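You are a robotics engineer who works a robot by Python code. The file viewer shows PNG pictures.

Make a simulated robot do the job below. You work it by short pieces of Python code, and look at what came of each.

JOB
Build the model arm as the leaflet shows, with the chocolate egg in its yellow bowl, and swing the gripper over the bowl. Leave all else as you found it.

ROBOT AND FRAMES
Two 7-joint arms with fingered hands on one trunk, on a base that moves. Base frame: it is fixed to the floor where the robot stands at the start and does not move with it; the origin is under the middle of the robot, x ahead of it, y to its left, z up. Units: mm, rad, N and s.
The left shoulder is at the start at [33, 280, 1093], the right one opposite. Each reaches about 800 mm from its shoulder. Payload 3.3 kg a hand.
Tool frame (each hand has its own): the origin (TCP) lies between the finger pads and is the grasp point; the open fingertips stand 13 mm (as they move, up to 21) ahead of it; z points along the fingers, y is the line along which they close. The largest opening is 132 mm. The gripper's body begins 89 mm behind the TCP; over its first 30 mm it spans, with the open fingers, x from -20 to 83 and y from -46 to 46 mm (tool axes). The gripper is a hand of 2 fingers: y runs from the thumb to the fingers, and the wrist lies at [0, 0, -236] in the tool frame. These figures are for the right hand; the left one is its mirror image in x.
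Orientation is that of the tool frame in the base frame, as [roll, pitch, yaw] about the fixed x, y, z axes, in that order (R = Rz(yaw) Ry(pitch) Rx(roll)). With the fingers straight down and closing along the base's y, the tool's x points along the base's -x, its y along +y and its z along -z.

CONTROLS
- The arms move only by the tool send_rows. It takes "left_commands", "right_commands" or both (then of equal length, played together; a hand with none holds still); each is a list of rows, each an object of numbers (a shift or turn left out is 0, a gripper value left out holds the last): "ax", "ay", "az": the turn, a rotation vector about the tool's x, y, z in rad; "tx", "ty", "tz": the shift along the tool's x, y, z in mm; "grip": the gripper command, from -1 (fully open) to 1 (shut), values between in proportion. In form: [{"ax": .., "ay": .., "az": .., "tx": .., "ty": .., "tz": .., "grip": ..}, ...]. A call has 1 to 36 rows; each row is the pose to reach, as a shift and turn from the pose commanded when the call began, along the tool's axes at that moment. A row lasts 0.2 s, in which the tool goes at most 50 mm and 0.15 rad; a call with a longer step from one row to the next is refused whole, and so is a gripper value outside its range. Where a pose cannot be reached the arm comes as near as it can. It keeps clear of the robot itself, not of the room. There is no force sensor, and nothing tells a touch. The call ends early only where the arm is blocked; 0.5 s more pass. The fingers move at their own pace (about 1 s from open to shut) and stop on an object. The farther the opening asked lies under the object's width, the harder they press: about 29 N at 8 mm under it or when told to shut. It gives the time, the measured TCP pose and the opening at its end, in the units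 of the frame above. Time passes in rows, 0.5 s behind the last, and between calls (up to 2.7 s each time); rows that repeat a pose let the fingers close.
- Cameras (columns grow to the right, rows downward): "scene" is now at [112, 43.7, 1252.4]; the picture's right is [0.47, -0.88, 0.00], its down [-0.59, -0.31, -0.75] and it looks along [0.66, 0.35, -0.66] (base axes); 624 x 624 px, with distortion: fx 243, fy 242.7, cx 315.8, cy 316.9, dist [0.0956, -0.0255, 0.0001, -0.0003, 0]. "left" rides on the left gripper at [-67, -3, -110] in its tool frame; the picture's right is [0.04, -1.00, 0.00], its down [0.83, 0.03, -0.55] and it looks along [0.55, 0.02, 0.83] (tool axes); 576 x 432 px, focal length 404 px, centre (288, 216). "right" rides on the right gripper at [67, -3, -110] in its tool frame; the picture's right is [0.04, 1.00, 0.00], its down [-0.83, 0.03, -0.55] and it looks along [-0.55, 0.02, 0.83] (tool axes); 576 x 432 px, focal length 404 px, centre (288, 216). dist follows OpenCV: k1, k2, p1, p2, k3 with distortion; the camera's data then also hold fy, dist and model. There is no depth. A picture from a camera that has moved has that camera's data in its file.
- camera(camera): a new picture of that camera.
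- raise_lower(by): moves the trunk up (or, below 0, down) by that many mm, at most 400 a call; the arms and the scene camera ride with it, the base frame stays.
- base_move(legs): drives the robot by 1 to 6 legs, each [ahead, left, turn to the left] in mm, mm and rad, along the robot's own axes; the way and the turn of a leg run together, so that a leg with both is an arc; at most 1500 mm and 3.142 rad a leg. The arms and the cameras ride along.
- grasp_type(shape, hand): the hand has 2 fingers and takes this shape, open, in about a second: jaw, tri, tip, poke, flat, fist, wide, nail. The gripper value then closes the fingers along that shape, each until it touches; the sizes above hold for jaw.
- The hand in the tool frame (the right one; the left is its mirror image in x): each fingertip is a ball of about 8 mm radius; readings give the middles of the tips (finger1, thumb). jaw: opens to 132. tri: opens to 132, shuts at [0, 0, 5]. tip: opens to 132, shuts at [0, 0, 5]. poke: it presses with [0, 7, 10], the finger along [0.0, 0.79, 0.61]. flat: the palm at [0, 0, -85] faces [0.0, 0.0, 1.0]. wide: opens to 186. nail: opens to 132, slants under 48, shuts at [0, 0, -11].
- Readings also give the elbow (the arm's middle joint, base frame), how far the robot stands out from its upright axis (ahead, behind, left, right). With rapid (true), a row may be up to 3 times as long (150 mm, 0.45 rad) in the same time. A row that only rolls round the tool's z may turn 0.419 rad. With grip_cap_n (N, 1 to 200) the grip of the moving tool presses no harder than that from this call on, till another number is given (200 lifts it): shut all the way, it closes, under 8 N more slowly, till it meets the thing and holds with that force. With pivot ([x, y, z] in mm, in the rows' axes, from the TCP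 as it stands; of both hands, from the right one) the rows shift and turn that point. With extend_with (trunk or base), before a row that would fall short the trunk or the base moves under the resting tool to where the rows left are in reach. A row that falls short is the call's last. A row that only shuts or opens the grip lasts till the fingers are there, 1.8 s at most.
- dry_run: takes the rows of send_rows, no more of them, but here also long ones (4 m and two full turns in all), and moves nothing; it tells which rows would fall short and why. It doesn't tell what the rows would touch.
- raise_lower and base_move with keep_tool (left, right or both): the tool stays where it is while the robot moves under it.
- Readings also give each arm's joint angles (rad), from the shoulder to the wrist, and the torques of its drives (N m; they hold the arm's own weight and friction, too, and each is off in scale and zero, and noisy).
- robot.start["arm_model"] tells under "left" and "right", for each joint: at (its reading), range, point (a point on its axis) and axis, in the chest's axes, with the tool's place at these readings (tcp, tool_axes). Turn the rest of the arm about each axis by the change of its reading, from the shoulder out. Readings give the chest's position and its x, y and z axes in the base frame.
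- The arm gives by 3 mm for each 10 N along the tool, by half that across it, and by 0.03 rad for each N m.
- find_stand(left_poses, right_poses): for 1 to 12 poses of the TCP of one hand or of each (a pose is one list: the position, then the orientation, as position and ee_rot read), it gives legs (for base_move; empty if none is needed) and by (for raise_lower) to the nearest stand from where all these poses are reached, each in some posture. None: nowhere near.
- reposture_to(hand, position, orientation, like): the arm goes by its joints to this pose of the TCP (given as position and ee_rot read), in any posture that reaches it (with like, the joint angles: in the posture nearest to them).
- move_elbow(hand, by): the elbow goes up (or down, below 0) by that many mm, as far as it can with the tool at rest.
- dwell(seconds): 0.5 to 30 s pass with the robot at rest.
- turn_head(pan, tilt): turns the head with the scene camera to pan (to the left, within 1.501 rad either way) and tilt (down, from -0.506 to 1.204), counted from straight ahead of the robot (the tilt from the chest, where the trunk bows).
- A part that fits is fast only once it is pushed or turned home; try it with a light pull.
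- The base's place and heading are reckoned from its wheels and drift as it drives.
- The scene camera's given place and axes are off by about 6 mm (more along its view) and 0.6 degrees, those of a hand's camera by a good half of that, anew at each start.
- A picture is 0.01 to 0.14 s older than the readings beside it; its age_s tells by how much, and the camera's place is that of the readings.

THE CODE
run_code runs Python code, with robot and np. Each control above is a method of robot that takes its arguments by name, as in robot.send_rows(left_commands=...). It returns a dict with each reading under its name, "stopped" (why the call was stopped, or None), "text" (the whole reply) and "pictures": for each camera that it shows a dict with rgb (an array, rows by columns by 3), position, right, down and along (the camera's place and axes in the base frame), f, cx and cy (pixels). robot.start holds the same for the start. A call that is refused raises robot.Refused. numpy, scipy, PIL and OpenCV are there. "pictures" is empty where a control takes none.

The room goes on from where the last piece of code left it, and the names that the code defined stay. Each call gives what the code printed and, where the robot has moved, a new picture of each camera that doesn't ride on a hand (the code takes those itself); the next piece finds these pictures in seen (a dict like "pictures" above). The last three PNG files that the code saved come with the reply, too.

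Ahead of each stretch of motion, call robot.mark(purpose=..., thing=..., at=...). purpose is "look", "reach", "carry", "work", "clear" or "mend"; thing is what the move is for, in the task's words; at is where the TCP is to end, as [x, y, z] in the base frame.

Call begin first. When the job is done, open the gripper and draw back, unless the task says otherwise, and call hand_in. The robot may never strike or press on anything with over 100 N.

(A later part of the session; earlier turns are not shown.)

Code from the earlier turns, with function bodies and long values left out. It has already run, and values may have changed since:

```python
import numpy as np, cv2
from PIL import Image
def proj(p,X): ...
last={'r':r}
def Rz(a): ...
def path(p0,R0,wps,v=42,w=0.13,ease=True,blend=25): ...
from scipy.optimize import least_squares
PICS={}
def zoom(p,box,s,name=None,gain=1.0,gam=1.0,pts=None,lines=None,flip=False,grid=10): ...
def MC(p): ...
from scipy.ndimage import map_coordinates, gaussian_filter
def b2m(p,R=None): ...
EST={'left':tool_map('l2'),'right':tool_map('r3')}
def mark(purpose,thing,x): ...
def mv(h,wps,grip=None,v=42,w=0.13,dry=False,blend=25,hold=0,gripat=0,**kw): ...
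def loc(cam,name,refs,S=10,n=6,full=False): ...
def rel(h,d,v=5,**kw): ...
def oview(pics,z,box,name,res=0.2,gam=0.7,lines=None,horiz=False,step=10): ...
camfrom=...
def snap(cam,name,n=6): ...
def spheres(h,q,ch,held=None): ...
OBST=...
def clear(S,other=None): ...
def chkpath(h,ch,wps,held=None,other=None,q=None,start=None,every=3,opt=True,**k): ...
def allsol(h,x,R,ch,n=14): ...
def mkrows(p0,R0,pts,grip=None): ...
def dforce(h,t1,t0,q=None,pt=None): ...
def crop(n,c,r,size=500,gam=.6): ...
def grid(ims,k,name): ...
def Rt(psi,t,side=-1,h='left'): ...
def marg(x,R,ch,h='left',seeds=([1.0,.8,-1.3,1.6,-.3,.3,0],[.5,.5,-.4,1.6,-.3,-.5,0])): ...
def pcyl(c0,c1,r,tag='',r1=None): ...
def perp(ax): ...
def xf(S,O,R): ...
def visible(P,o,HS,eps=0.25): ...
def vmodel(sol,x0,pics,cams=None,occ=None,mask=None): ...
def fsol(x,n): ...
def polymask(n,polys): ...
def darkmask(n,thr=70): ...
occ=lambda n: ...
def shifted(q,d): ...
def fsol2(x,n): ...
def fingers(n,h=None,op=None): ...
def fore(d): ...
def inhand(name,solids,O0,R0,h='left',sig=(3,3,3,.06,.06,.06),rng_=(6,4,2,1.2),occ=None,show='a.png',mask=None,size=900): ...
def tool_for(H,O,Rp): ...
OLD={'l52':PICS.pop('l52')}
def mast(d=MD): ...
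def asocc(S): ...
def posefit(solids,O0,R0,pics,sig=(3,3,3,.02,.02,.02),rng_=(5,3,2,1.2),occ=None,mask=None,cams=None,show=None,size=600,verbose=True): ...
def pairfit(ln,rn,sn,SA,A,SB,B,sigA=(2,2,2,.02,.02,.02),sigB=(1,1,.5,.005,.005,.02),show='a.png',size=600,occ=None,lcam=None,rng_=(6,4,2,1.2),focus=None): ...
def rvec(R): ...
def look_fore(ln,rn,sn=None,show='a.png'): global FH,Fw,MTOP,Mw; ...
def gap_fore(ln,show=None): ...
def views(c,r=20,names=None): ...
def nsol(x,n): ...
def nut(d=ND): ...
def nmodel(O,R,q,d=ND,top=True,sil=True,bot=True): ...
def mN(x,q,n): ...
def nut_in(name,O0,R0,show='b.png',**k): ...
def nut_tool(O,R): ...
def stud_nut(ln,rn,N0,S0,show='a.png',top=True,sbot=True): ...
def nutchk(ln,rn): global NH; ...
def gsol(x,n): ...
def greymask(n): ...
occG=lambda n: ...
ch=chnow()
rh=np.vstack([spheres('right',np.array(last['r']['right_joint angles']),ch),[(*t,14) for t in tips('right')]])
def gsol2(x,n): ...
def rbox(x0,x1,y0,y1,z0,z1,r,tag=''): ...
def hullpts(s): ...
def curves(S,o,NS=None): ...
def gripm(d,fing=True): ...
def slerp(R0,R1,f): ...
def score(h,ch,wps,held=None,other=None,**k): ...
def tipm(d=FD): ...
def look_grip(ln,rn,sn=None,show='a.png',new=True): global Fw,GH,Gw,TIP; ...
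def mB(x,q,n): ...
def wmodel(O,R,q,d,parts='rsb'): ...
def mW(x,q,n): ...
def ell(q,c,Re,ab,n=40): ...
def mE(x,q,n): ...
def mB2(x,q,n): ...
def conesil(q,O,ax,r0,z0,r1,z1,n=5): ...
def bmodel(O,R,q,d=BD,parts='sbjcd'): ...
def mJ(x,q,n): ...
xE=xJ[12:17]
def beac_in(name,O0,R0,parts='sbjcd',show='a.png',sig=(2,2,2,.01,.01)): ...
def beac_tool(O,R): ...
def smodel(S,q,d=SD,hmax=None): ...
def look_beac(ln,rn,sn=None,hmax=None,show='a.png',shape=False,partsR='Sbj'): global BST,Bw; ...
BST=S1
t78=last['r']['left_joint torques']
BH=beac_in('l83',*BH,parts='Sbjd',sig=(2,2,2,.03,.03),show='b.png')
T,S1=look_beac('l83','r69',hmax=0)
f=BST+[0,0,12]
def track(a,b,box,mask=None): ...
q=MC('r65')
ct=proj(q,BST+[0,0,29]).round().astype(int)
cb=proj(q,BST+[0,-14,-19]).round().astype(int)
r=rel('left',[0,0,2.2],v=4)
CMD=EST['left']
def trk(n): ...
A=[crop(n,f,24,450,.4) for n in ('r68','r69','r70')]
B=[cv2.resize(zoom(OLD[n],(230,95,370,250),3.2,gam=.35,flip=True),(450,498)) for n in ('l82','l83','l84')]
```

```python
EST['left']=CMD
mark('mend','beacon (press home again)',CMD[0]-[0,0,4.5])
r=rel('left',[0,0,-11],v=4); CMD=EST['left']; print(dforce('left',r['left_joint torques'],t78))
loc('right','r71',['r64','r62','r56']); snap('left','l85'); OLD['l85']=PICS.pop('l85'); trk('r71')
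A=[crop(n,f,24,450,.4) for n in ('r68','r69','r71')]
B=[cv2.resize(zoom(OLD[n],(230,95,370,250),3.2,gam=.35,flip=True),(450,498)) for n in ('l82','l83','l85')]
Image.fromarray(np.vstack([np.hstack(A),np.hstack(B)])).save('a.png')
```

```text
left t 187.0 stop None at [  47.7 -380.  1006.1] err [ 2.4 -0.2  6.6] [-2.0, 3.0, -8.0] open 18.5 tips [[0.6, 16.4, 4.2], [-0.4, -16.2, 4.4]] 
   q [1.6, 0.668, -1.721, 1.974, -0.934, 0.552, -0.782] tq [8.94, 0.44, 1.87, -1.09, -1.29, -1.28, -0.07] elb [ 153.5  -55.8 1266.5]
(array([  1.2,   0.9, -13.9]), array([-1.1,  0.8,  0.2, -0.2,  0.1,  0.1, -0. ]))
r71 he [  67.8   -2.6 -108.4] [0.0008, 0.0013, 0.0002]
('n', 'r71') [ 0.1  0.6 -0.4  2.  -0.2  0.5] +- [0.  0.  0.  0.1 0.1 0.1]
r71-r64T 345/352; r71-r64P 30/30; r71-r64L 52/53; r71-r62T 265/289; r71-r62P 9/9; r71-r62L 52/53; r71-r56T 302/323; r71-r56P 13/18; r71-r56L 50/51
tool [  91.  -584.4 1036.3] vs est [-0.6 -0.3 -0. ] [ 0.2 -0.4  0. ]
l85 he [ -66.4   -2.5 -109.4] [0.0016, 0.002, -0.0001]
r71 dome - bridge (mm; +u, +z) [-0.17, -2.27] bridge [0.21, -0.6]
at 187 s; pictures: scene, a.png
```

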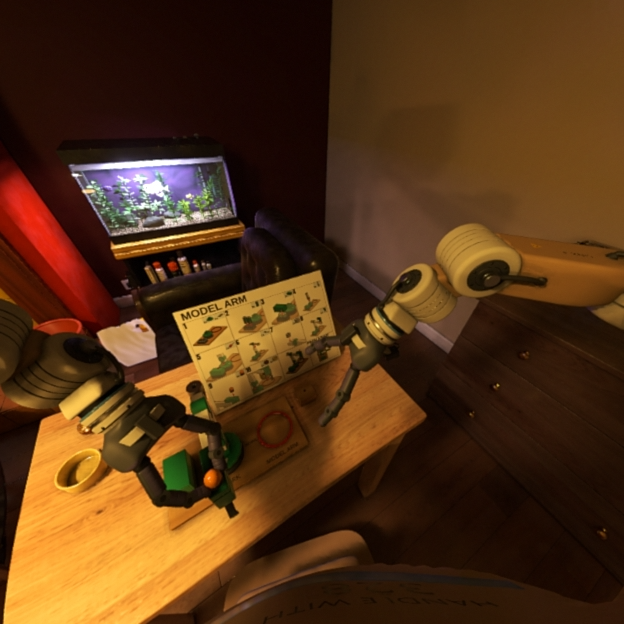

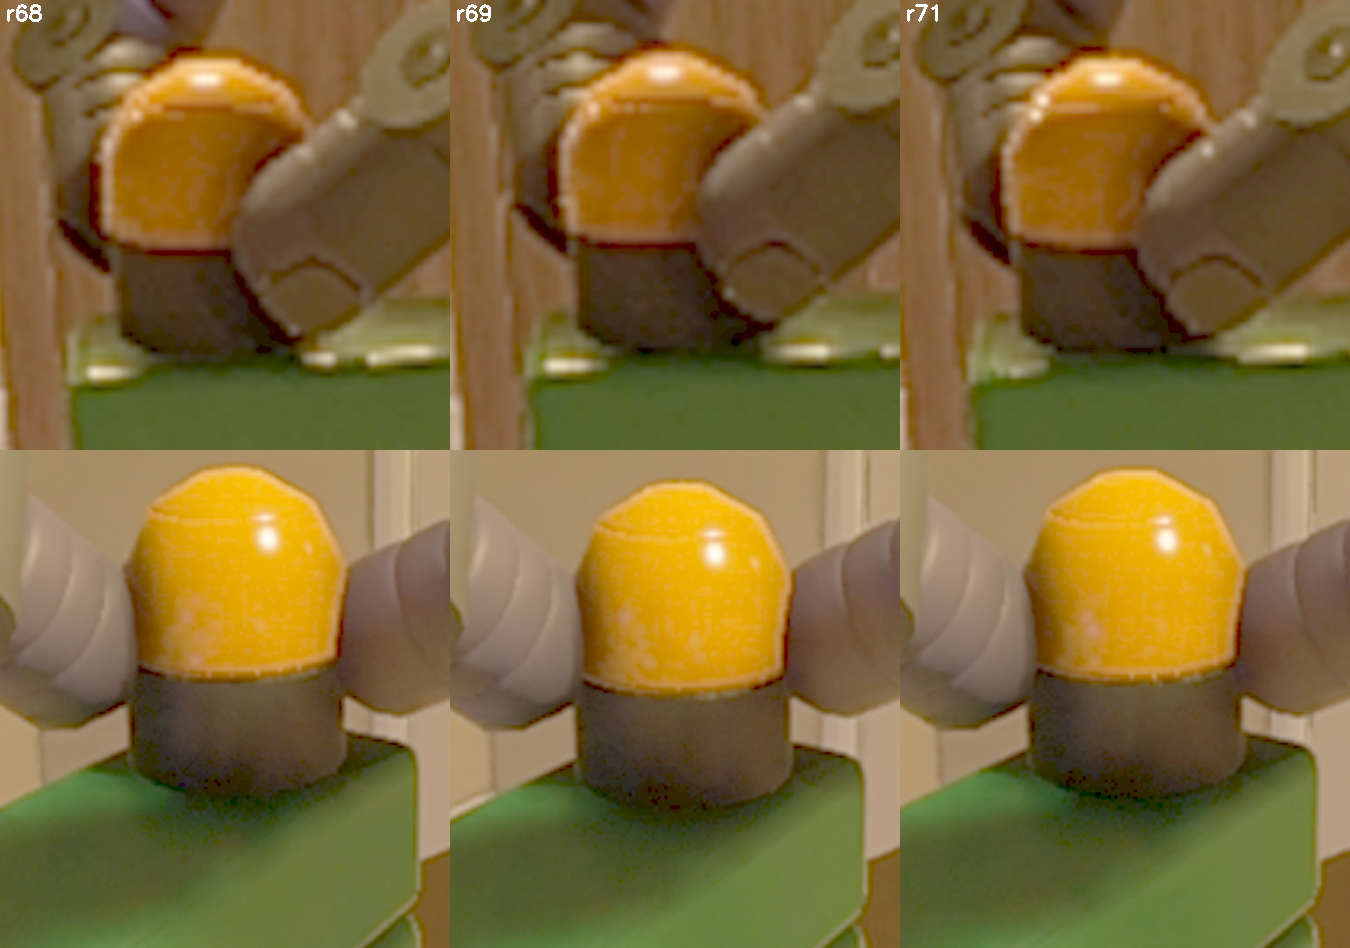

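```python
EST['left']=CMD; p,R=CMD
r=rel('left',[0,0,-1.5],v=4); print(dforce('left',r['left_joint torques'],t78))
loc('right','r72',['r64','r62','r56']); trk('r72'); EST['left']=(p-[0,0,1.5],R)
r=rel('left',[0,0,9.6],v=4); CMD=(p+[0,0,8.1],R); print(dforce('left',r['left_joint torques'],t78))
loc('right','r73',['r64','r62','r56']); snap('left','l86'); OLD['l86']=PICS.pop('l86'); trk('r73')
A=[crop(n,f,24,450,.4) for n in ('r69','r72','r73')]
B=[cv2.resize(zoom(OLD[n],(230,95,370,250),3.2,gam=.35,flip=True),(450,498)) for n in ('l83','l85','l86')]
Image.fromarray(np.vstack([np.hstack(A),np.hstack(B)])).save('a.png')
```

```text
left t 187.4 stop None at [  47.8 -380.1 1005.8] err [ 2.5 -0.3  7.8] [-5.0, 3.0, -7.0] open 18.4 tips [[0.6, 16.4, 4.2], [-0.4, -16.2, 4.4]] 
   q [1.599, 0.667, -1.721, 1.972, -0.934, 0.552, -0.785] tq [8.43, -0.16, 0.48, -1.42, -1.58, -1.85, -0.08] elb [ 155.3  -52.8 1268.1]
(array([  1.1,  -0.4, -18.6]), array([-0.6,  0.5, -0.1, -0.3,  0.1,  0.1, -0. ]))
r72 he [  67.8   -2.7 -108.5] [0.0004, 0.0013, 0.0005]
('n', 'r72') [ 0.1  0.7 -0.5  2.2 -0.2  0.7] +- [0.  0.  0.  0.1 0.1 0.1]
r72-r64T 344/353; r72-r64P 26/30; r72-r64L 53/54; r72-r62T 269/291; r72-r62P 9/9; r72-r62L 54/55; r72-r56T 309/322; r72-r56P 14/18; r72-r56L 50/51
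tool [  91.1 -584.5 1036. ] vs est [ 0.1 -0.1 -0.3] [0.3 0.4 0.2]
r72 dome - bridge (mm; +u, +z) [-0.07, -2.16] bridge [0.16, -0.45]
left t 188.6 stop None at [  47.9 -380.2 1008. ] err [ 2.6 -0.4  0.4] [4.0, 1.0, -5.0] open 18.5 tips [[0.6, 16.4, 4.2], [-0.4, -16.2, 4.4]] 
   q [1.606, 0.668, -1.714, 1.981, -0.942, 0.55, -0.77] tq [13.37, -0.39, 6.76, 0.01, 0.72, 0.4, 0.04] elb [ 152.9  -53.1 1267.9]
(array([0.9, 0.5, 2. ]), array([-0.3,  0.1,  0.5,  0.3, -0.1, -0.1,  0.1]))
r73 he [  67.5   -3.1 -109.9] [0.0005, 0.0017, 0.0006]
('n', 'r73') [ 0.2  0.6 -0.4  2.2 -0.2  0.6] +- [0.  0.  0.  0.1 0.1 0.1]
r73-r64T 314/346; r73-r64P 30/30; r73-r64L 53/53; r73-r62T 263/288; r73-r62P 10/11; r73-r62L 53/54; r73-r56T 290/314; r73-r56P 15/20; r73-r56L 51/52
tool [  91.6 -584.4 1036.2] vs est [0.6 0.2 0.1] [-0.3  0.1 -0.2]
l86 he [ -67.1   -2.5 -110.4] [-0.0008, -0.0012, -0.0013]
r73 dome - bridge (mm; +u, +z) [0.21, -1.95] bridge [-0.01, 0.13]
at 189 s; pictures: scene, a.png
```

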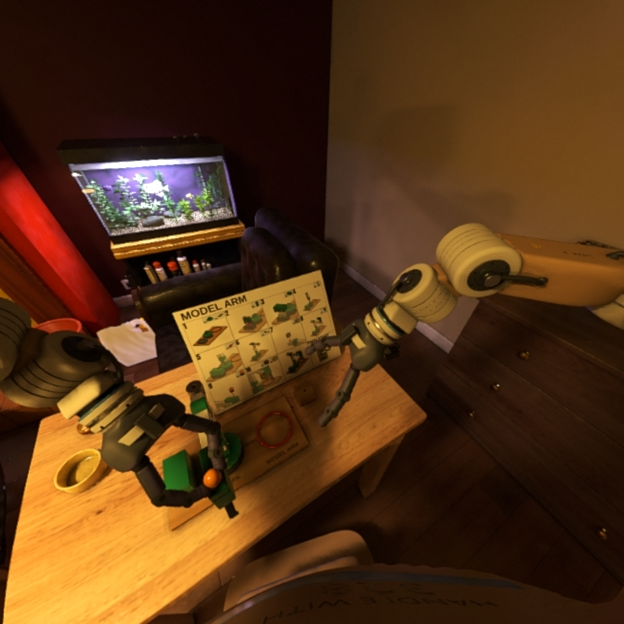

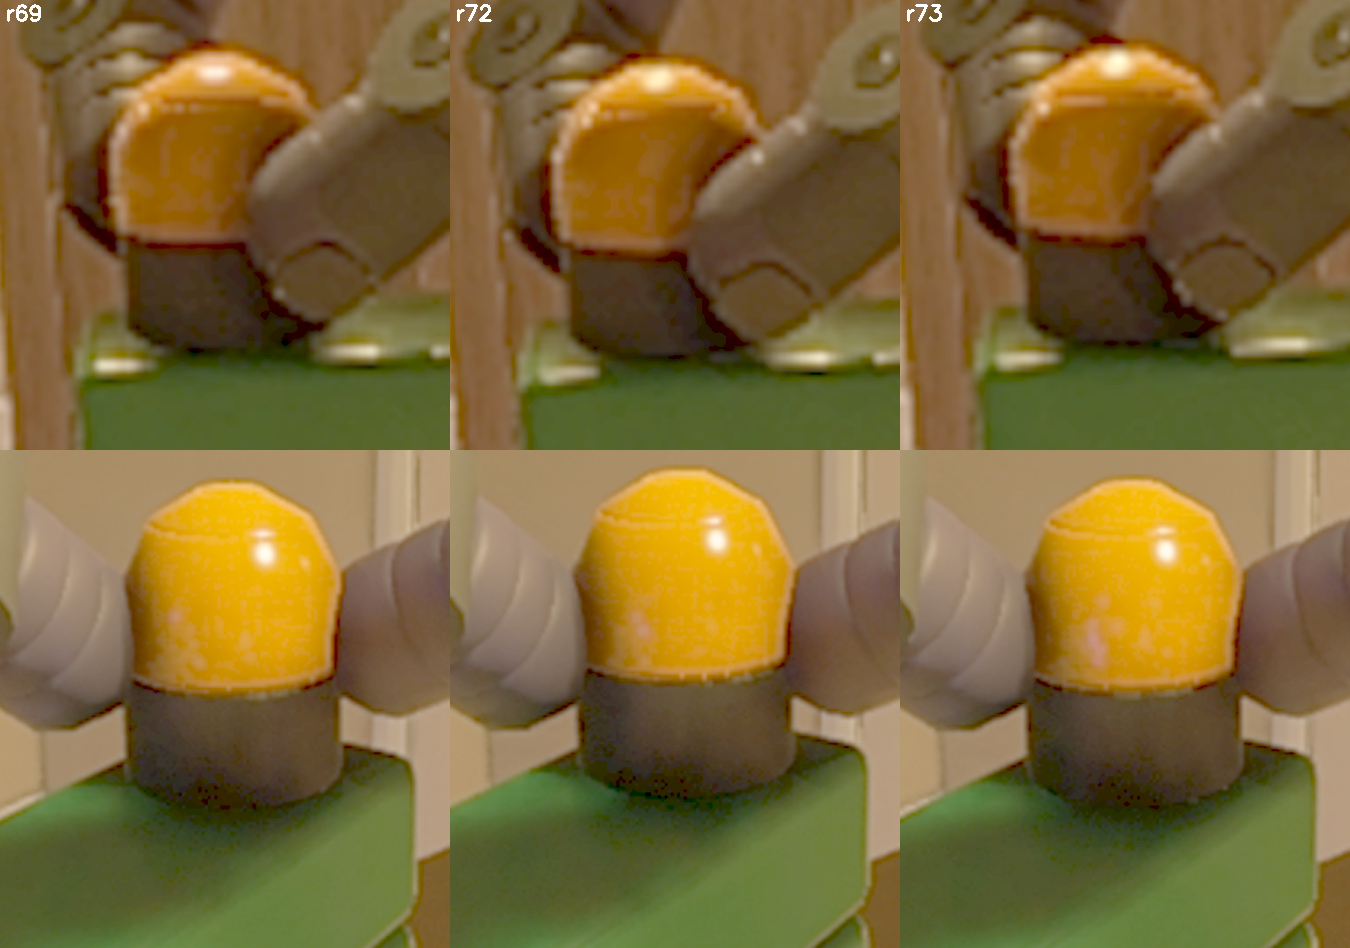

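```python
def fingerview(n,xp=0,res=.15):
    q=camfrom('left',np.zeros(3),np.eye(3),(OLD.get(n) or PICS[n])['rgb']); Zs,Ys=np.meshgrid(np.arange(-50,20,res),np.arange(75,-75,-res),indexing='ij')
    uv=proj(q,np.c_[np.full(Ys.size,xp),Ys.ravel(),Zs.ravel()]).reshape(Ys.shape+(2,)).astype(np.float32); im=cv2.remap(q['rgb'],uv[...,0],uv[...,1],cv2.INTER_CUBIC); im=(255*(im/255.)**.5).astype(np.uint8).copy()
    for z in range(-50,20,10):
        cv2.putText(im,str(z),(0,int((z+50)/res)+4),0,.4,(255,255,255),1)
        for y in range(-70,71,10): cv2.circle(im,(int((75-y)/res),int((z+50)/res)),1,(0,255,255),-1)
    for y in range(-70,71,10): cv2.putText(im,str(y),(int((75-y)/res)-10,12),0,.4,(255,255,255),1)
    return im
Image.fromarray(np.vstack([fingerview('l75'),fingerview('l61'),fingerview('l75',-11)])).save('a.png')
oview(['s13','s3','l66'],801.5,(250,350,-160,-60),'b.png',res=.2,horiz=True)
oview(['s13','s3','l66'],765.5,(250,350,-160,-60),'c.png',res=.2,horiz=True)
```

```text
at 189 s; pictures: a.png, b.png, c.png
```

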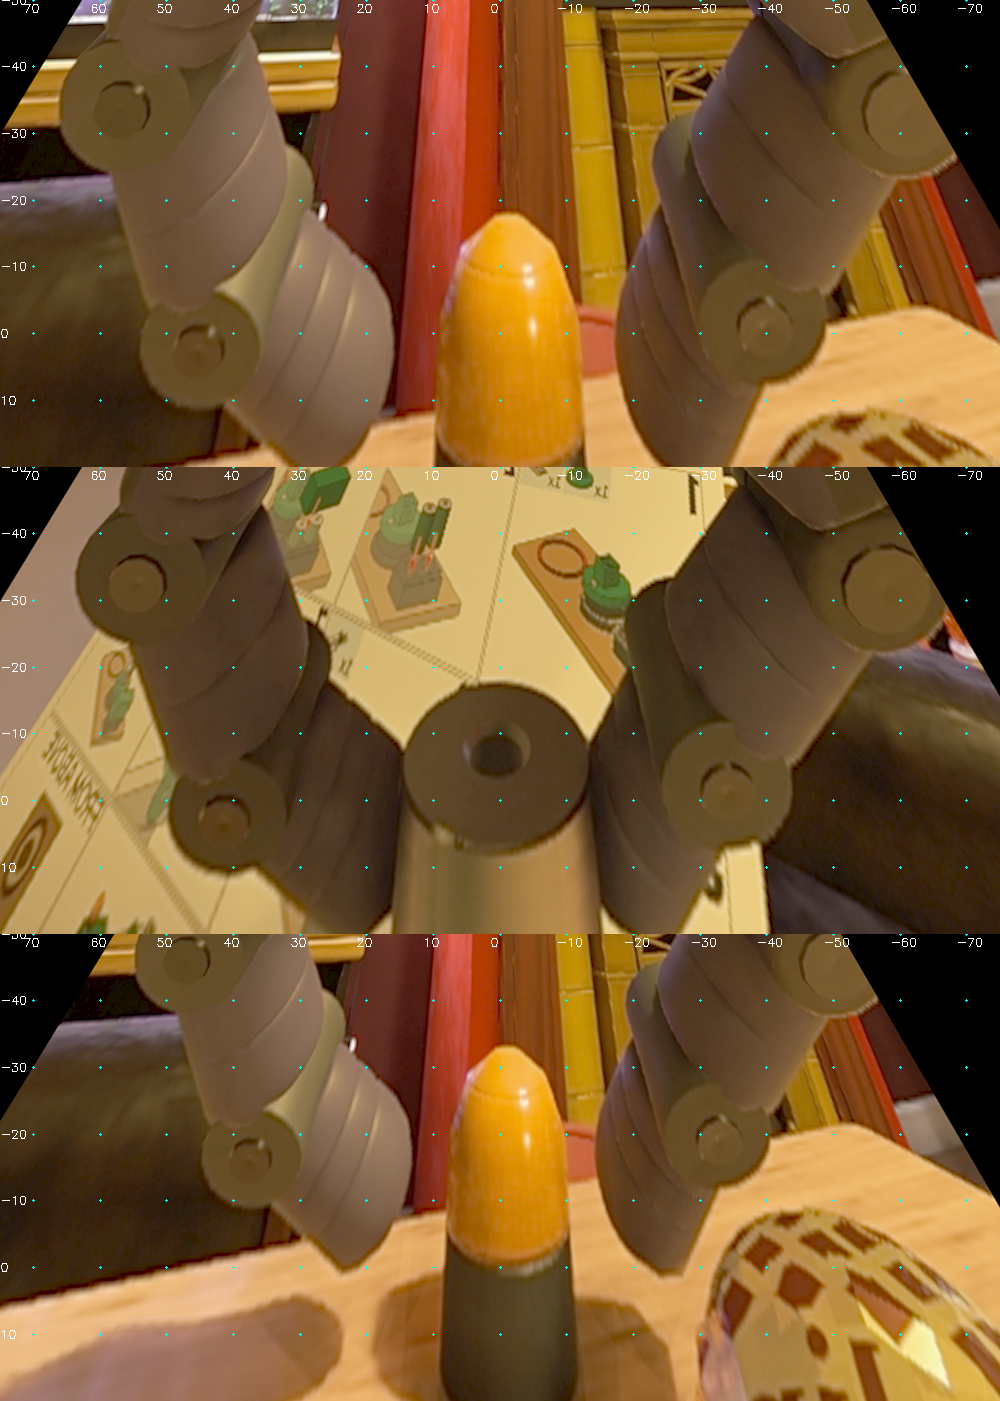

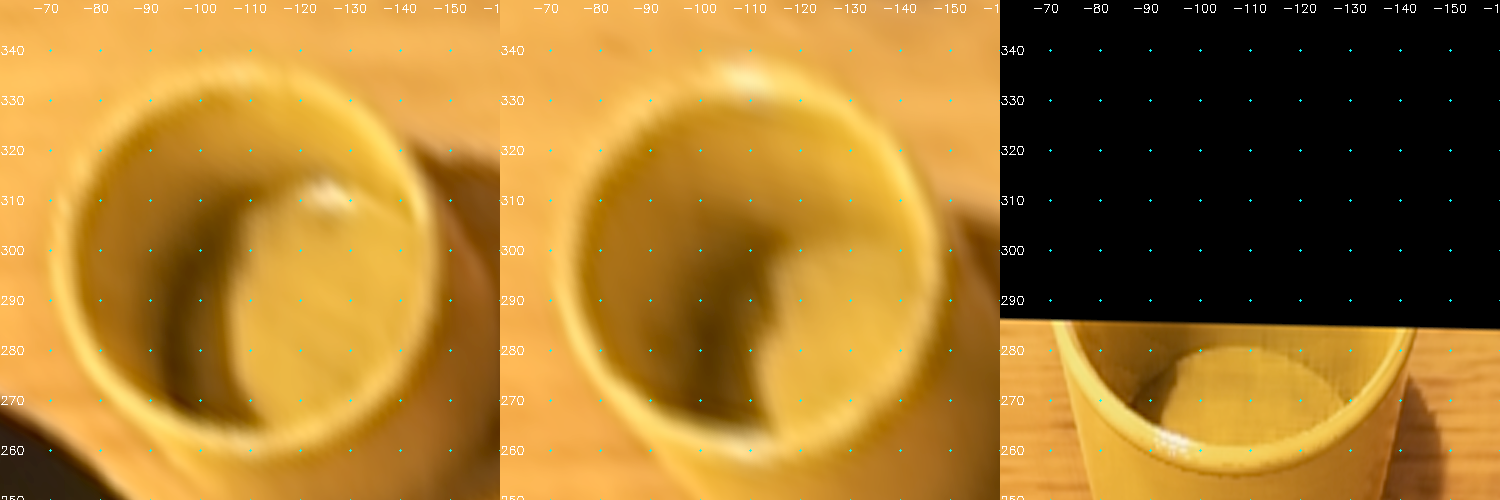

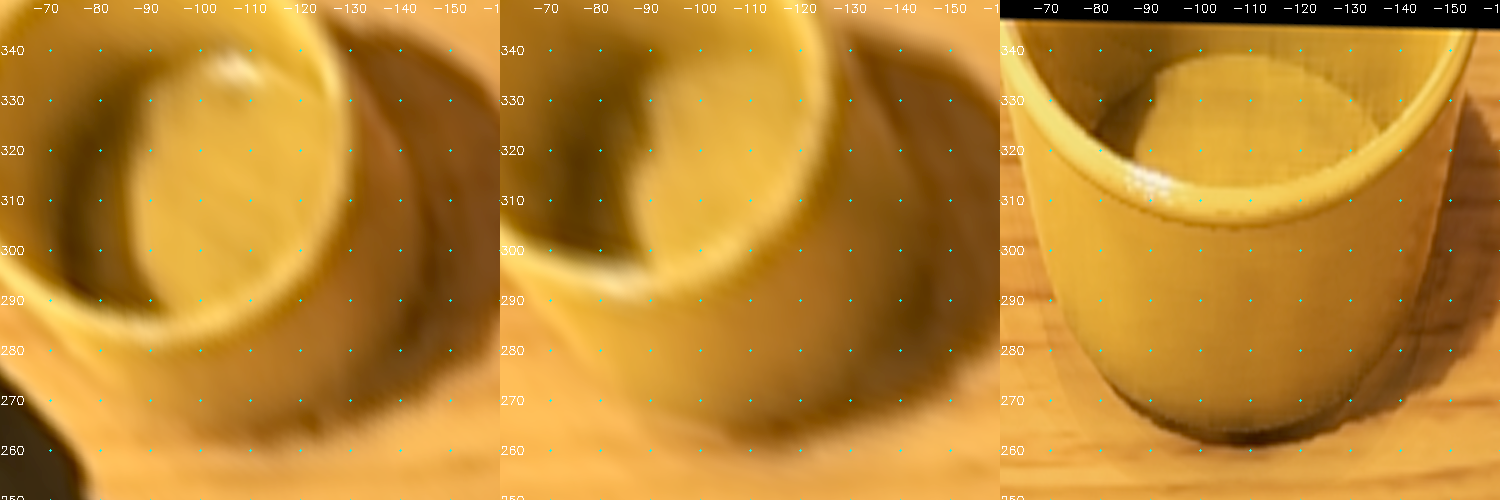

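```python
WO=np.array([298.5,-109.5,761.3]); EC=np.array([xE[0],xE[1],761.3+xE[3]]); RING=np.array([166,-502.6,775.5])
OBST['beacon']=[(44,-382,1003,16)]
def clr(qq,skip=2,held=None): c=clear(spheres('left',np.array(qq),ch,held)); c[17:19]=99; return round(c.min()),int(c.argmin())
ob={k:OBST.pop(k) for k in ('egg','bowl')}
for side in (1,-1):
  for t in (.35,.5):
    Re=Rt(.68,t,side); print('egg',side,t,allsol('left',EC+[0,0,7],Re,ch)[:2])
    for ps in (.68,0,-.7): print('    drop',ps,allsol('left',WO+[0,0,45],Rt(ps,t,side),ch)[:2])
for t in (-.2,0,.2,.35):
  for ps in (-2.2,-1.57,-1.0,-.4):
    for side in (1,-1):
        a=marg(RING+[0,0,32],Rt(ps,t,side),ch)
        if a[0]>0.1: print('ring',t,ps,side,a,clr(a[1]))
OBST.update(ob)
```

```text
egg 1 0.35 [(0.61, [0.72, 0.21, -0.02, 0.72, 0.25, -1.19, 2.19], [90.0, -141.0, 1068.0]), (0.25, [1.25, 0.27, -2.32, 0.33, -0.81, 0.26, -1.74], [145.0, -159.0, 1154.0])]
    drop 0.68 [(0.42, [0.25, 0.29, -0.19, 1.55, 0.64, -1.59, 2.04], [-14.0, -92.0, 1000.0]), (0.4, [1.35, 0.77, -1.93, 1.47, -1.07, -0.47, -1.47], [136.0, -26.0, 1203.0])]
    drop 0 [(0.63, [1.25, 1.01, -1.83, 1.62, -0.78, -0.45, -2.37], [99.0, 36.0, 1200.0]), (0.47, [0.21, 0.07, 0.51, 1.64, -0.63, -1.48, 1.97], [-39.0, -129.0, 987.0])]
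    drop -0.7 [(0.36, [0.41, -0.04, 0.61, 1.5, 0.64, -1.63, -0.06], [5.0, -174.0, 1006.0]), (0.34, [0.44, -0.06, 0.96, 1.49, -0.68, -1.63, 0.91], [7.0, -173.0, 1007.0])]
egg 1 0.5 [(0.6, [1.08, 0.48, -1.38, 0.63, -0.86, -0.63, -2.24], [136.0, -103.0, 1139.0]), (0.6, [0.62, 0.2, -0.16, 0.85, 0.39, -1.13, 2.2], [68.0, -140.0, 1046.0])]
    drop 0.68 [(0.5, [0.22, 0.4, -0.42, 1.61, 0.7, -1.51, 2.22], [-19.0, -64.0, 1004.0]), (0.39, [0.32, 0.48, -0.19, 1.54, -1.07, -1.48, -2.55], [12.0, -44.0, 1026.0])]
    drop 0 [(0.57, [0.06, 0.16, 0.4, 1.73, -0.65, -1.27, 2.15], [-72.0, -95.0, 982.0]), (0.55, [1.15, 1.07, -1.81, 1.73, -0.58, -0.65, -2.45], [81.0, 53.0, 1191.0])]
    drop -0.7 [(0.47, [0.23, 0.93, -0.31, 1.49, -0.97, -0.37, 2.53], [1.0, 62.0, 1096.0]), (0.26, [0.5, -0.14, 0.87, 1.53, 0.74, -1.59, -0.41], [16.0, -202.0, 1017.0])]
egg -1 0.35 [(0.7, [0.72, 0.3, -0.14, 0.73, -0.14, -1.21, -0.53], [93.0, -117.0, 1072.0]), (0.25, [1.25, 0.27, -2.31, 0.33, -0.81, 0.26, 1.4], [144.0, -159.0, 1153.0])]
    drop 0.68 [(0.42, [0.24, 0.28, 0.1, 1.57, -0.53, -1.59, -0.21], [-15.0, -86.0, 1000.0]), (0.42, [0.23, 0.29, -0.14, 1.58, 0.43, -1.59, -0.93], [-18.0, -89.0, 998.0])]
    drop 0 [(0.65, [1.17, 1.02, -1.71, 1.61, -0.82, -0.48, 0.74], [94.0, 39.0, 1192.0]), (0.49, [0.21, 0.08, 0.52, 1.63, -0.7, -1.48, -1.1], [-36.0, -126.0, 987.0])]
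    drop -0.7 [(0.78, [1.15, 1.1, -1.7, 1.49, -0.69, -0.12, -0.1], [79.0, 58.0, 1197.0]), (0.35, [0.45, -0.06, 0.98, 1.48, -0.77, -1.63, -2.16], [9.0, -171.0, 1008.0])]
egg -1 0.5 [(0.81, [0.7, 0.43, -0.51, 0.85, -0.42, -1.13, 0.03], [89.0, -87.0, 1074.0]), (0.59, [1.13, 0.46, -1.56, 0.62, -0.88, -0.51, 1.03], [141.0, -110.0, 1147.0])]
    drop 0.68 [(0.49, [0.21, 0.45, -0.18, 1.62, -0.55, -1.51, 0.1], [-14.0, -45.0, 1013.0]), (0.49, [0.2, 0.42, -0.39, 1.62, 0.54, -1.51, -0.78], [-22.0, -58.0, 1005.0])]
    drop 0 [(0.79, [0.95, 1.09, -1.54, 1.73, -0.64, -0.69, 0.6], [67.0, 59.0, 1173.0]), (0.7, [0.51, 1.03, -0.9, 1.71, -0.77, -0.78, 0.38], [33.0, 62.0, 1126.0])]
    drop -0.7 [(0.95, [0.99, 1.19, -1.61, 1.56, -0.47, -0.13, -0.19], [52.0, 79.0, 1190.0]), (0.72, [0.45, 1.11, -0.79, 1.53, -0.74, -0.23, -0.41], [22.0, 79.0, 1141.0])]
ring 0.2 -2.2 1 (0.24, [1.32, -0.16, -1.89, 0.81, -1.07, 0.15, 2.25], [115.0, -287.0, 1183.0]) (29, 7)
ring 0.2 -2.2 -1 (0.23, [1.35, -0.17, -1.97, 0.84, -1.02, 0.2, -0.84], [116.0, -287.0, 1189.0]) (19, 11)
ring 0.2 -1.57 1 (0.16, [0.63, -0.24, -0.3, 0.99, -1.21, -1.41, 1.88], [30.0, -265.0, 1051.0]) (-8, 5)
ring 0.2 -1.57 -1 (0.35, [1.3, -0.06, -1.82, 1.08, -1.03, -0.11, -0.17], [128.0, -259.0, 1178.0]) (-6, 11)
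ring 0.2 -1.0 1 (0.14, [0.37, -0.26, -0.53, 1.33, 0.0, -1.57, 1.43], [-34.0, -258.0, 1014.0]) (-46, 4)
ring 0.2 -1.0 -1 (0.33, [1.28, -0.07, -1.81, 1.15, -1.07, -0.28, 0.47], [124.0, -263.0, 1174.0]) (24, 11)
ring 0.2 -0.4 1 (0.21, [1.3, -0.19, -1.86, 1.07, -1.14, -0.32, -2.01], [110.0, -292.0, 1179.0]) (42, 13)
ring 0.2 -0.4 -1 (0.22, [1.28, -0.18, -1.83, 1.06, -1.16, -0.34, 1.11], [109.0, -290.0, 1175.0]) (37, 14)
ring 0.35 -2.2 1 (0.34, [1.29, -0.06, -1.84, 0.85, -0.99, 0.23, 2.17], [127.0, -259.0, 1174.0]) (10, 7)
ring 0.35 -2.2 -1 (0.34, [1.32, -0.06, -1.92, 0.88, -0.93, 0.28, -0.9], [128.0, -259.0, 1180.0]) (9, 7)
ring 0.35 -1.57 1 (0.31, [0.97, 0.11, -1.23, 1.17, -1.16, -0.5, 2.59], [111.0, -203.0, 1104.0]) (-1, 7)
ring 0.35 -1.57 -1 (0.51, [1.18, 0.12, -1.66, 1.24, -0.95, -0.24, -0.3], [135.0, -208.0, 1150.0]) (-22, 11)
ring 0.35 -1.0 1 (0.21, [0.27, -0.19, -0.49, 1.48, -0.26, -1.45, 1.62], [-51.0, -232.0, 998.0]) (-41, 5)
ring 0.35 -1.0 -1 (0.48, [1.2, 0.08, -1.73, 1.37, -0.96, -0.5, 0.42], [132.0, -220.0, 1151.0]) (10, 6)
ring 0.35 -0.4 1 (0.28, [1.25, -0.13, -1.84, 1.25, -1.13, -0.58, -1.93], [114.0, -275.0, 1165.0]) (32, 6)
ring 0.35 -0.4 -1 (0.31, [0.49, -0.09, -0.8, 1.37, -0.66, -1.48, -0.22], [6.0, -227.0, 1019.0]) (-22, 4)
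at 189 s; pictures: none, as the robot has not moved
```

```python
oview(['s5','s13'],0,(-900,900,-1900,-300),'a.png',res=2.2,gam=.45,horiz=True,step=200)
oview(['s6','s13'],800,(-900,900,-1900,-300),'b.png',res=2.2,gam=.45,horiz=True,step=200)
print(last['r']['stands out'],b2m(last['r']['right_elbow']))
```

```text
[441.0, 299.0, 501.0, 531.0] [-117.6 -916.3 1253.5]
at 189 s; pictures: a.png, b.png
```

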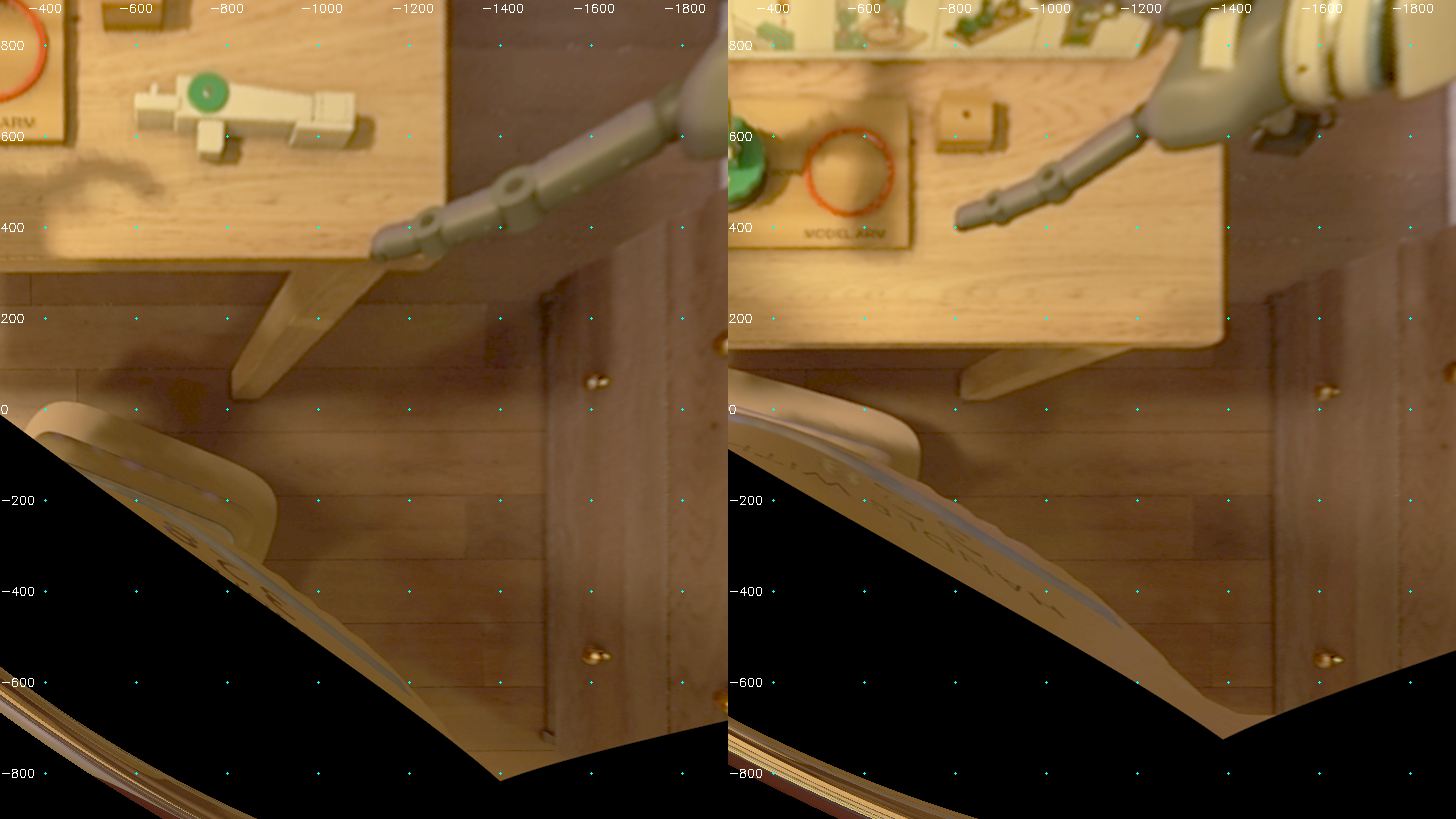

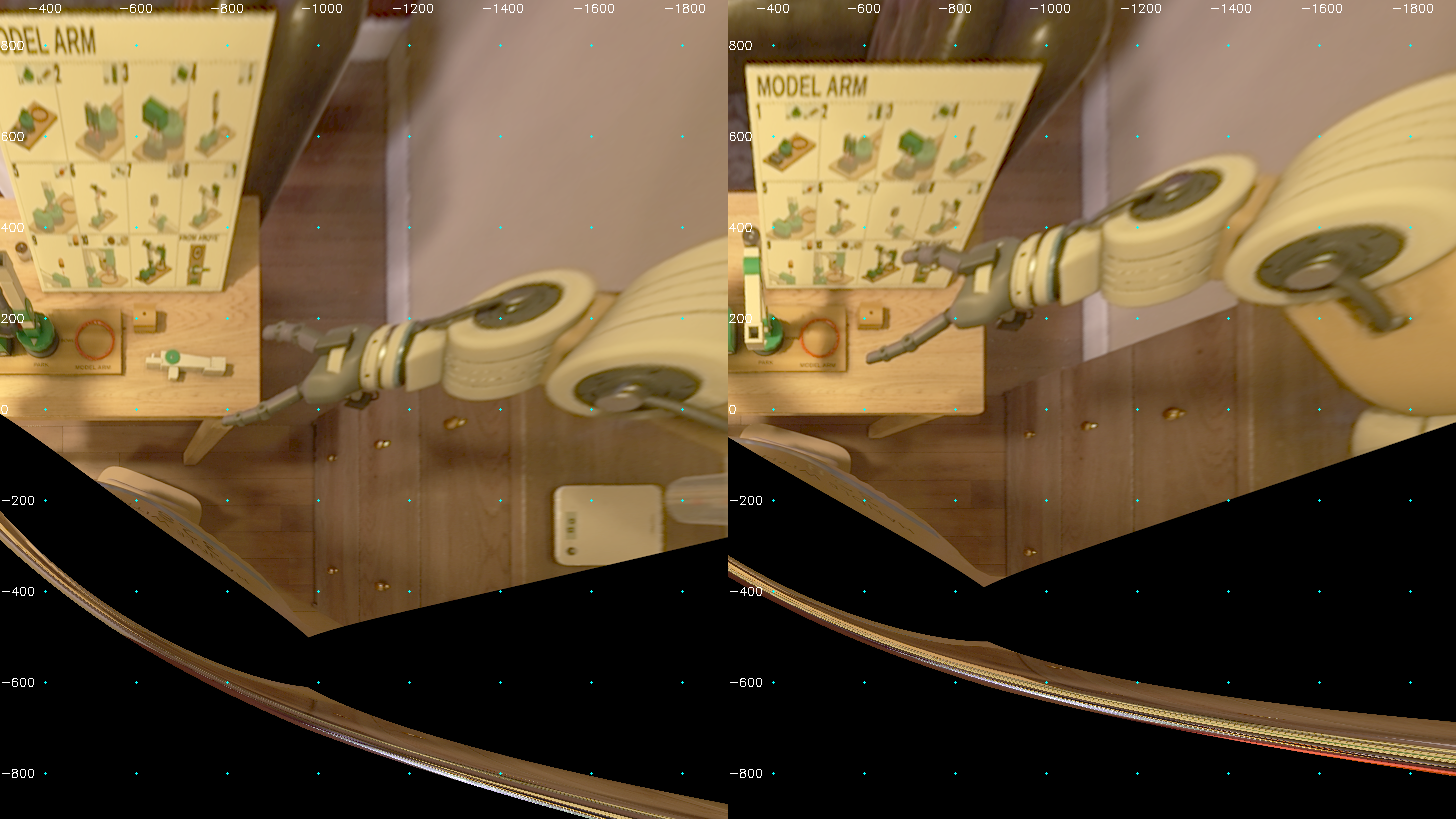

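```python
def orth(q,z,box,res,gam=.4):
    u0,u1,v0,v1=box; A,Bb=np.meshgrid(np.arange(u1,u0,-res),np.arange(v1,v0,-res),indexing='ij'); X=np.c_[A.ravel(),Bb.ravel(),np.full(A.size,z)]
    uv=proj(q,X); d=X-q['position']; uv[(d@q['along'])/np.linalg.norm(d,axis=1)<.45]=-99; uv=uv.reshape(A.shape+(2,)).astype(np.float32)
    im=cv2.remap(q['rgb'],uv[...,0],uv[...,1],cv2.INTER_LINEAR); im=(255*(im/255.)**gam).astype(np.uint8).copy()
    for b_,col in (((-321,-569,-.385),(0,255,0)),((-335,-790,-.2),(255,0,255))):
        P=np.array([Rz(b_[2])@[sx*280,sy*280,0] for sx,sy in ((1,1),(1,-1),(-1,-1),(-1,1))])[:,:2]+b_[:2]
        cv2.polylines(im,[np.c_[(v1-P[:,1])/res,(u1-P[:,0])/res].astype(np.int32)],True,col,1)
    return im
pt=np.array([-500,-1000,0.]); cand=[]
for n in PICS:
    if 'n' in PICS[n]:
        q=MC(n); d=pt-q['position']
        if d@q['along']/np.linalg.norm(d)>.6: cand.append(n)
print(cand)
qs=[MC(n) for n in (['s5','s2']+[c for c in cand if c[0]=='l'][::3])[:5]]+[camfrom('left',*EST['left'],OLD['l77']['rgb'])]
grid([orth(q,0,(-900,300,-1500,-300),2.4) for q in qs],3,'a.png'); print(b2m([0,0,0]))
```

```text
['l1', 'l25', 'l26', 'l27', 'l28', 'l29', 'l30', 'l31', 's5', 'l32', 'l38', 'l39', 'l40', 'l41', 'l42', 'l43', 'l44', 'l45', 'l46', 'l47', 'l48', 'l49', 's6', 'l50', 'l51']
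[-400.5 -156.6    0. ]
at 189 s; pictures: a.png
```

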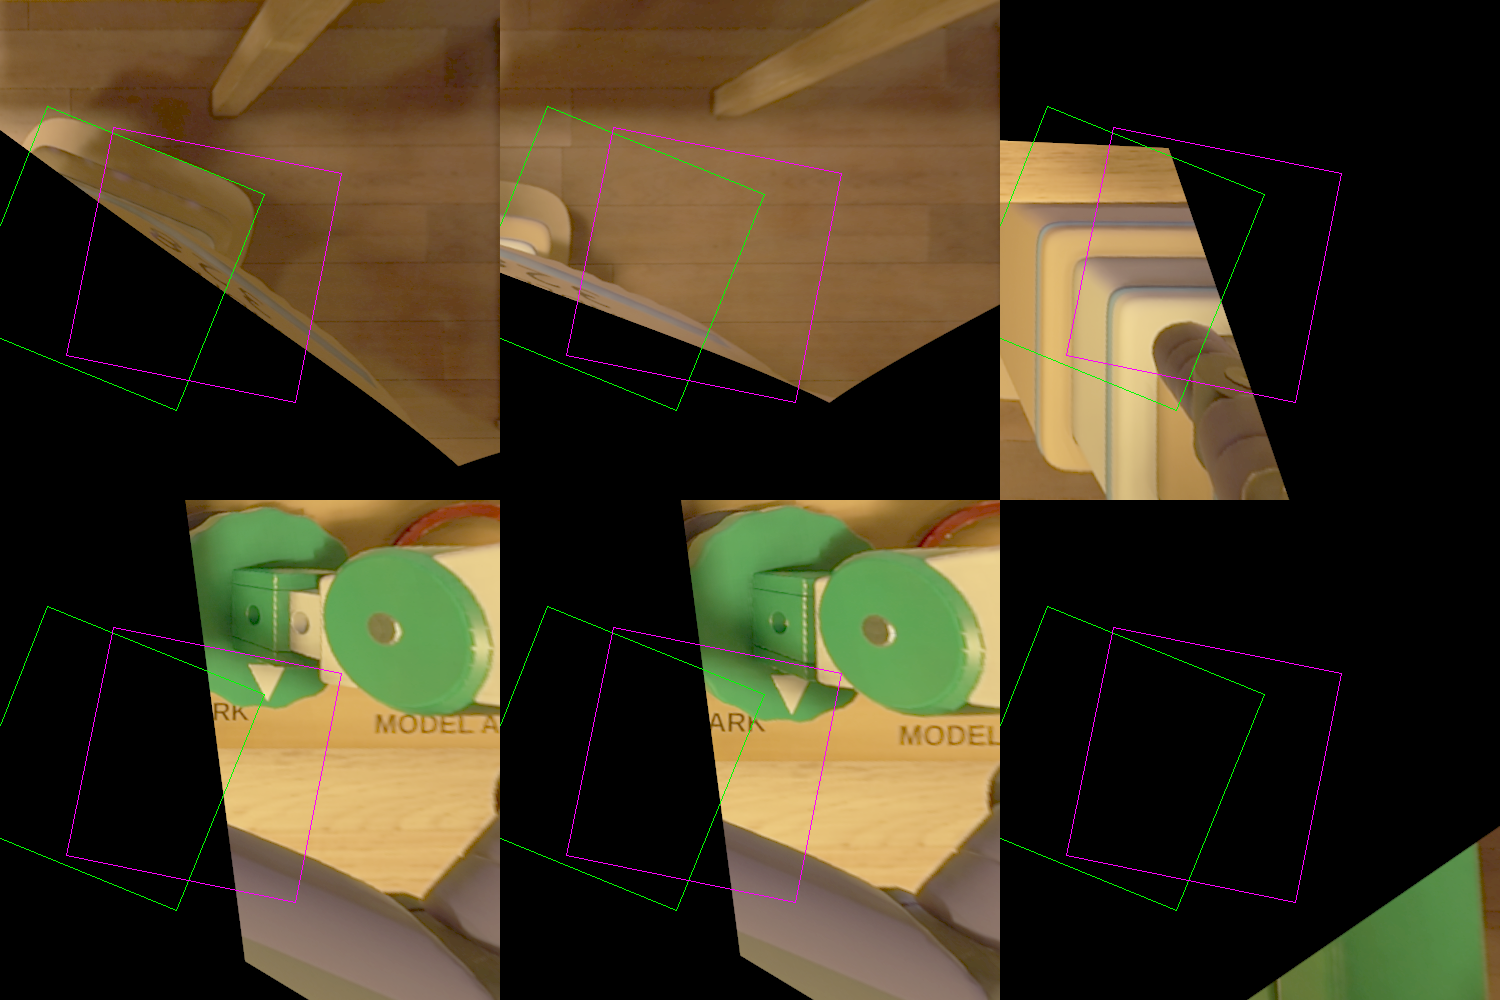

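```python
grid([orth(MC(n),0,(-900,300,-1500,-300),2.4,.35) for n in ('l32','l31','l50')],3,'a.png')
Re=Rt(.68,.45,1); Ge=EC+[0,0,3]-4.5*Re[:,2]
p,R=CMD; p=p-[0,0,.9]; EST['left']=(p,R)
wps=[(p+[16,12,40],R),(np.array([300,-205,965.]),slerp(R,Re,.7)),(Ge+[-14,-11,80],Re),(Ge+[-5,-4,24],Re)]
q=chkpath('left',ch,wps,other=rh,every=2); print(mv('left',wps,dry=True))
Pe=WO+[0,0,40]-4.5*Re[:,2]
w2=[(Ge,Re),(Ge+[-10,0,62],Re),(Pe+[12,0,45],Re),(Pe,Re)]
q=chkpath('left',ch,w2,other=rh,every=2,q=q,start=wps[-1])
print(robot.dry_run(left_commands=mkrows(p,R,path(p,R,wps+w2,v=60,w=.2)))['text'][:600])
```

```text
15 rows
0 e 0 m 0.53 [1.66, 0.7, -1.72, 1.98, -0.94, 0.61, -0.76] [53.0, -374.0, 1025.0] elb [152.0, -48.0, 1282.0] clr 1 18
2 e 0 m 0.43 [1.85, 0.7, -1.86, 1.89, -1.04, 0.66, -0.88] [107.0, -337.0, 1031.0] elb [146.0, -45.0, 1322.0] clr 35 18
4 e 0 m 0.38 [1.97, 0.64, -2.05, 1.78, -1.09, 0.58, -1.03] [171.0, -293.0, 1009.0] elb [143.0, -57.0, 1347.0] clr 51 18
6 e 0 m 0.35 [2.0, 0.59, -2.19, 1.66, -1.12, 0.44, -1.15] [236.0, -249.0, 987.0] elb [145.0, -71.0, 1354.0] clr 80 16
8 e 0 m 0.32 [1.94, 0.55, -2.24, 1.52, -1.14, 0.24, -1.26] [299.0, -205.0, 963.0] elb [152.0, -82.0, 1340.0] clr 131 14
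10 e 0 m 0.34 [1.77, 0.55, -2.23, 1.36, -1.11, 0.02, -1.37] [349.0, -162.0, 916.0] elb [160.0, -84.0, 1299.0] clr 103 17
12 e 0 m 0.39 [1.56, 0.53, -2.18, 1.11, -1.02, -0.2, -1.52] [395.0, -120.0, 866.0] elb [163.0, -92.0, 1245.0] clr 57 18
14 e 0 m 0.49 [1.35, 0.46, -2.08, 0.8, -0.92, -0.2, -1.71] [408.0, -109.0, 809.0] elb [156.0, -111.0, 1191.0] clr 2 18
15 every row is in reach
True
7 rows
0 e 0 m 0.53 [1.3, 0.42, -2.04, 0.69, -0.89, -0.19, -1.77] [411.0, -107.0, 796.0] elb [153.0, -120.0, 1176.0] clr -9 18
2 e 0 m 0.41 [1.42, 0.6, -1.93, 1.06, -1.06, -0.35, -1.68] [392.0, -106.0, 845.0] elb [155.0, -73.0, 1214.0] clr 34 18
4 e 0 m 0.28 [1.44, 0.74, -1.93, 1.52, -1.19, -0.53, -1.38] [320.0, -110.0, 848.0] elb [144.0, -33.0, 1222.0] clr 34 17
6 e 0 m 0.38 [1.35, 0.72, -1.99, 1.52, -1.08, -0.59, -1.35] [297.0, -111.0, 805.0] elb [140.0, -37.0, 1200.0] clr -5 17
every row is in reach
left fingertips at the last pose, as now bent (base frame): [[679.0, 136.0, 804.0], [702.0, 114.0, 803.0]]
at 189 s; pictures: scene, a.png
```

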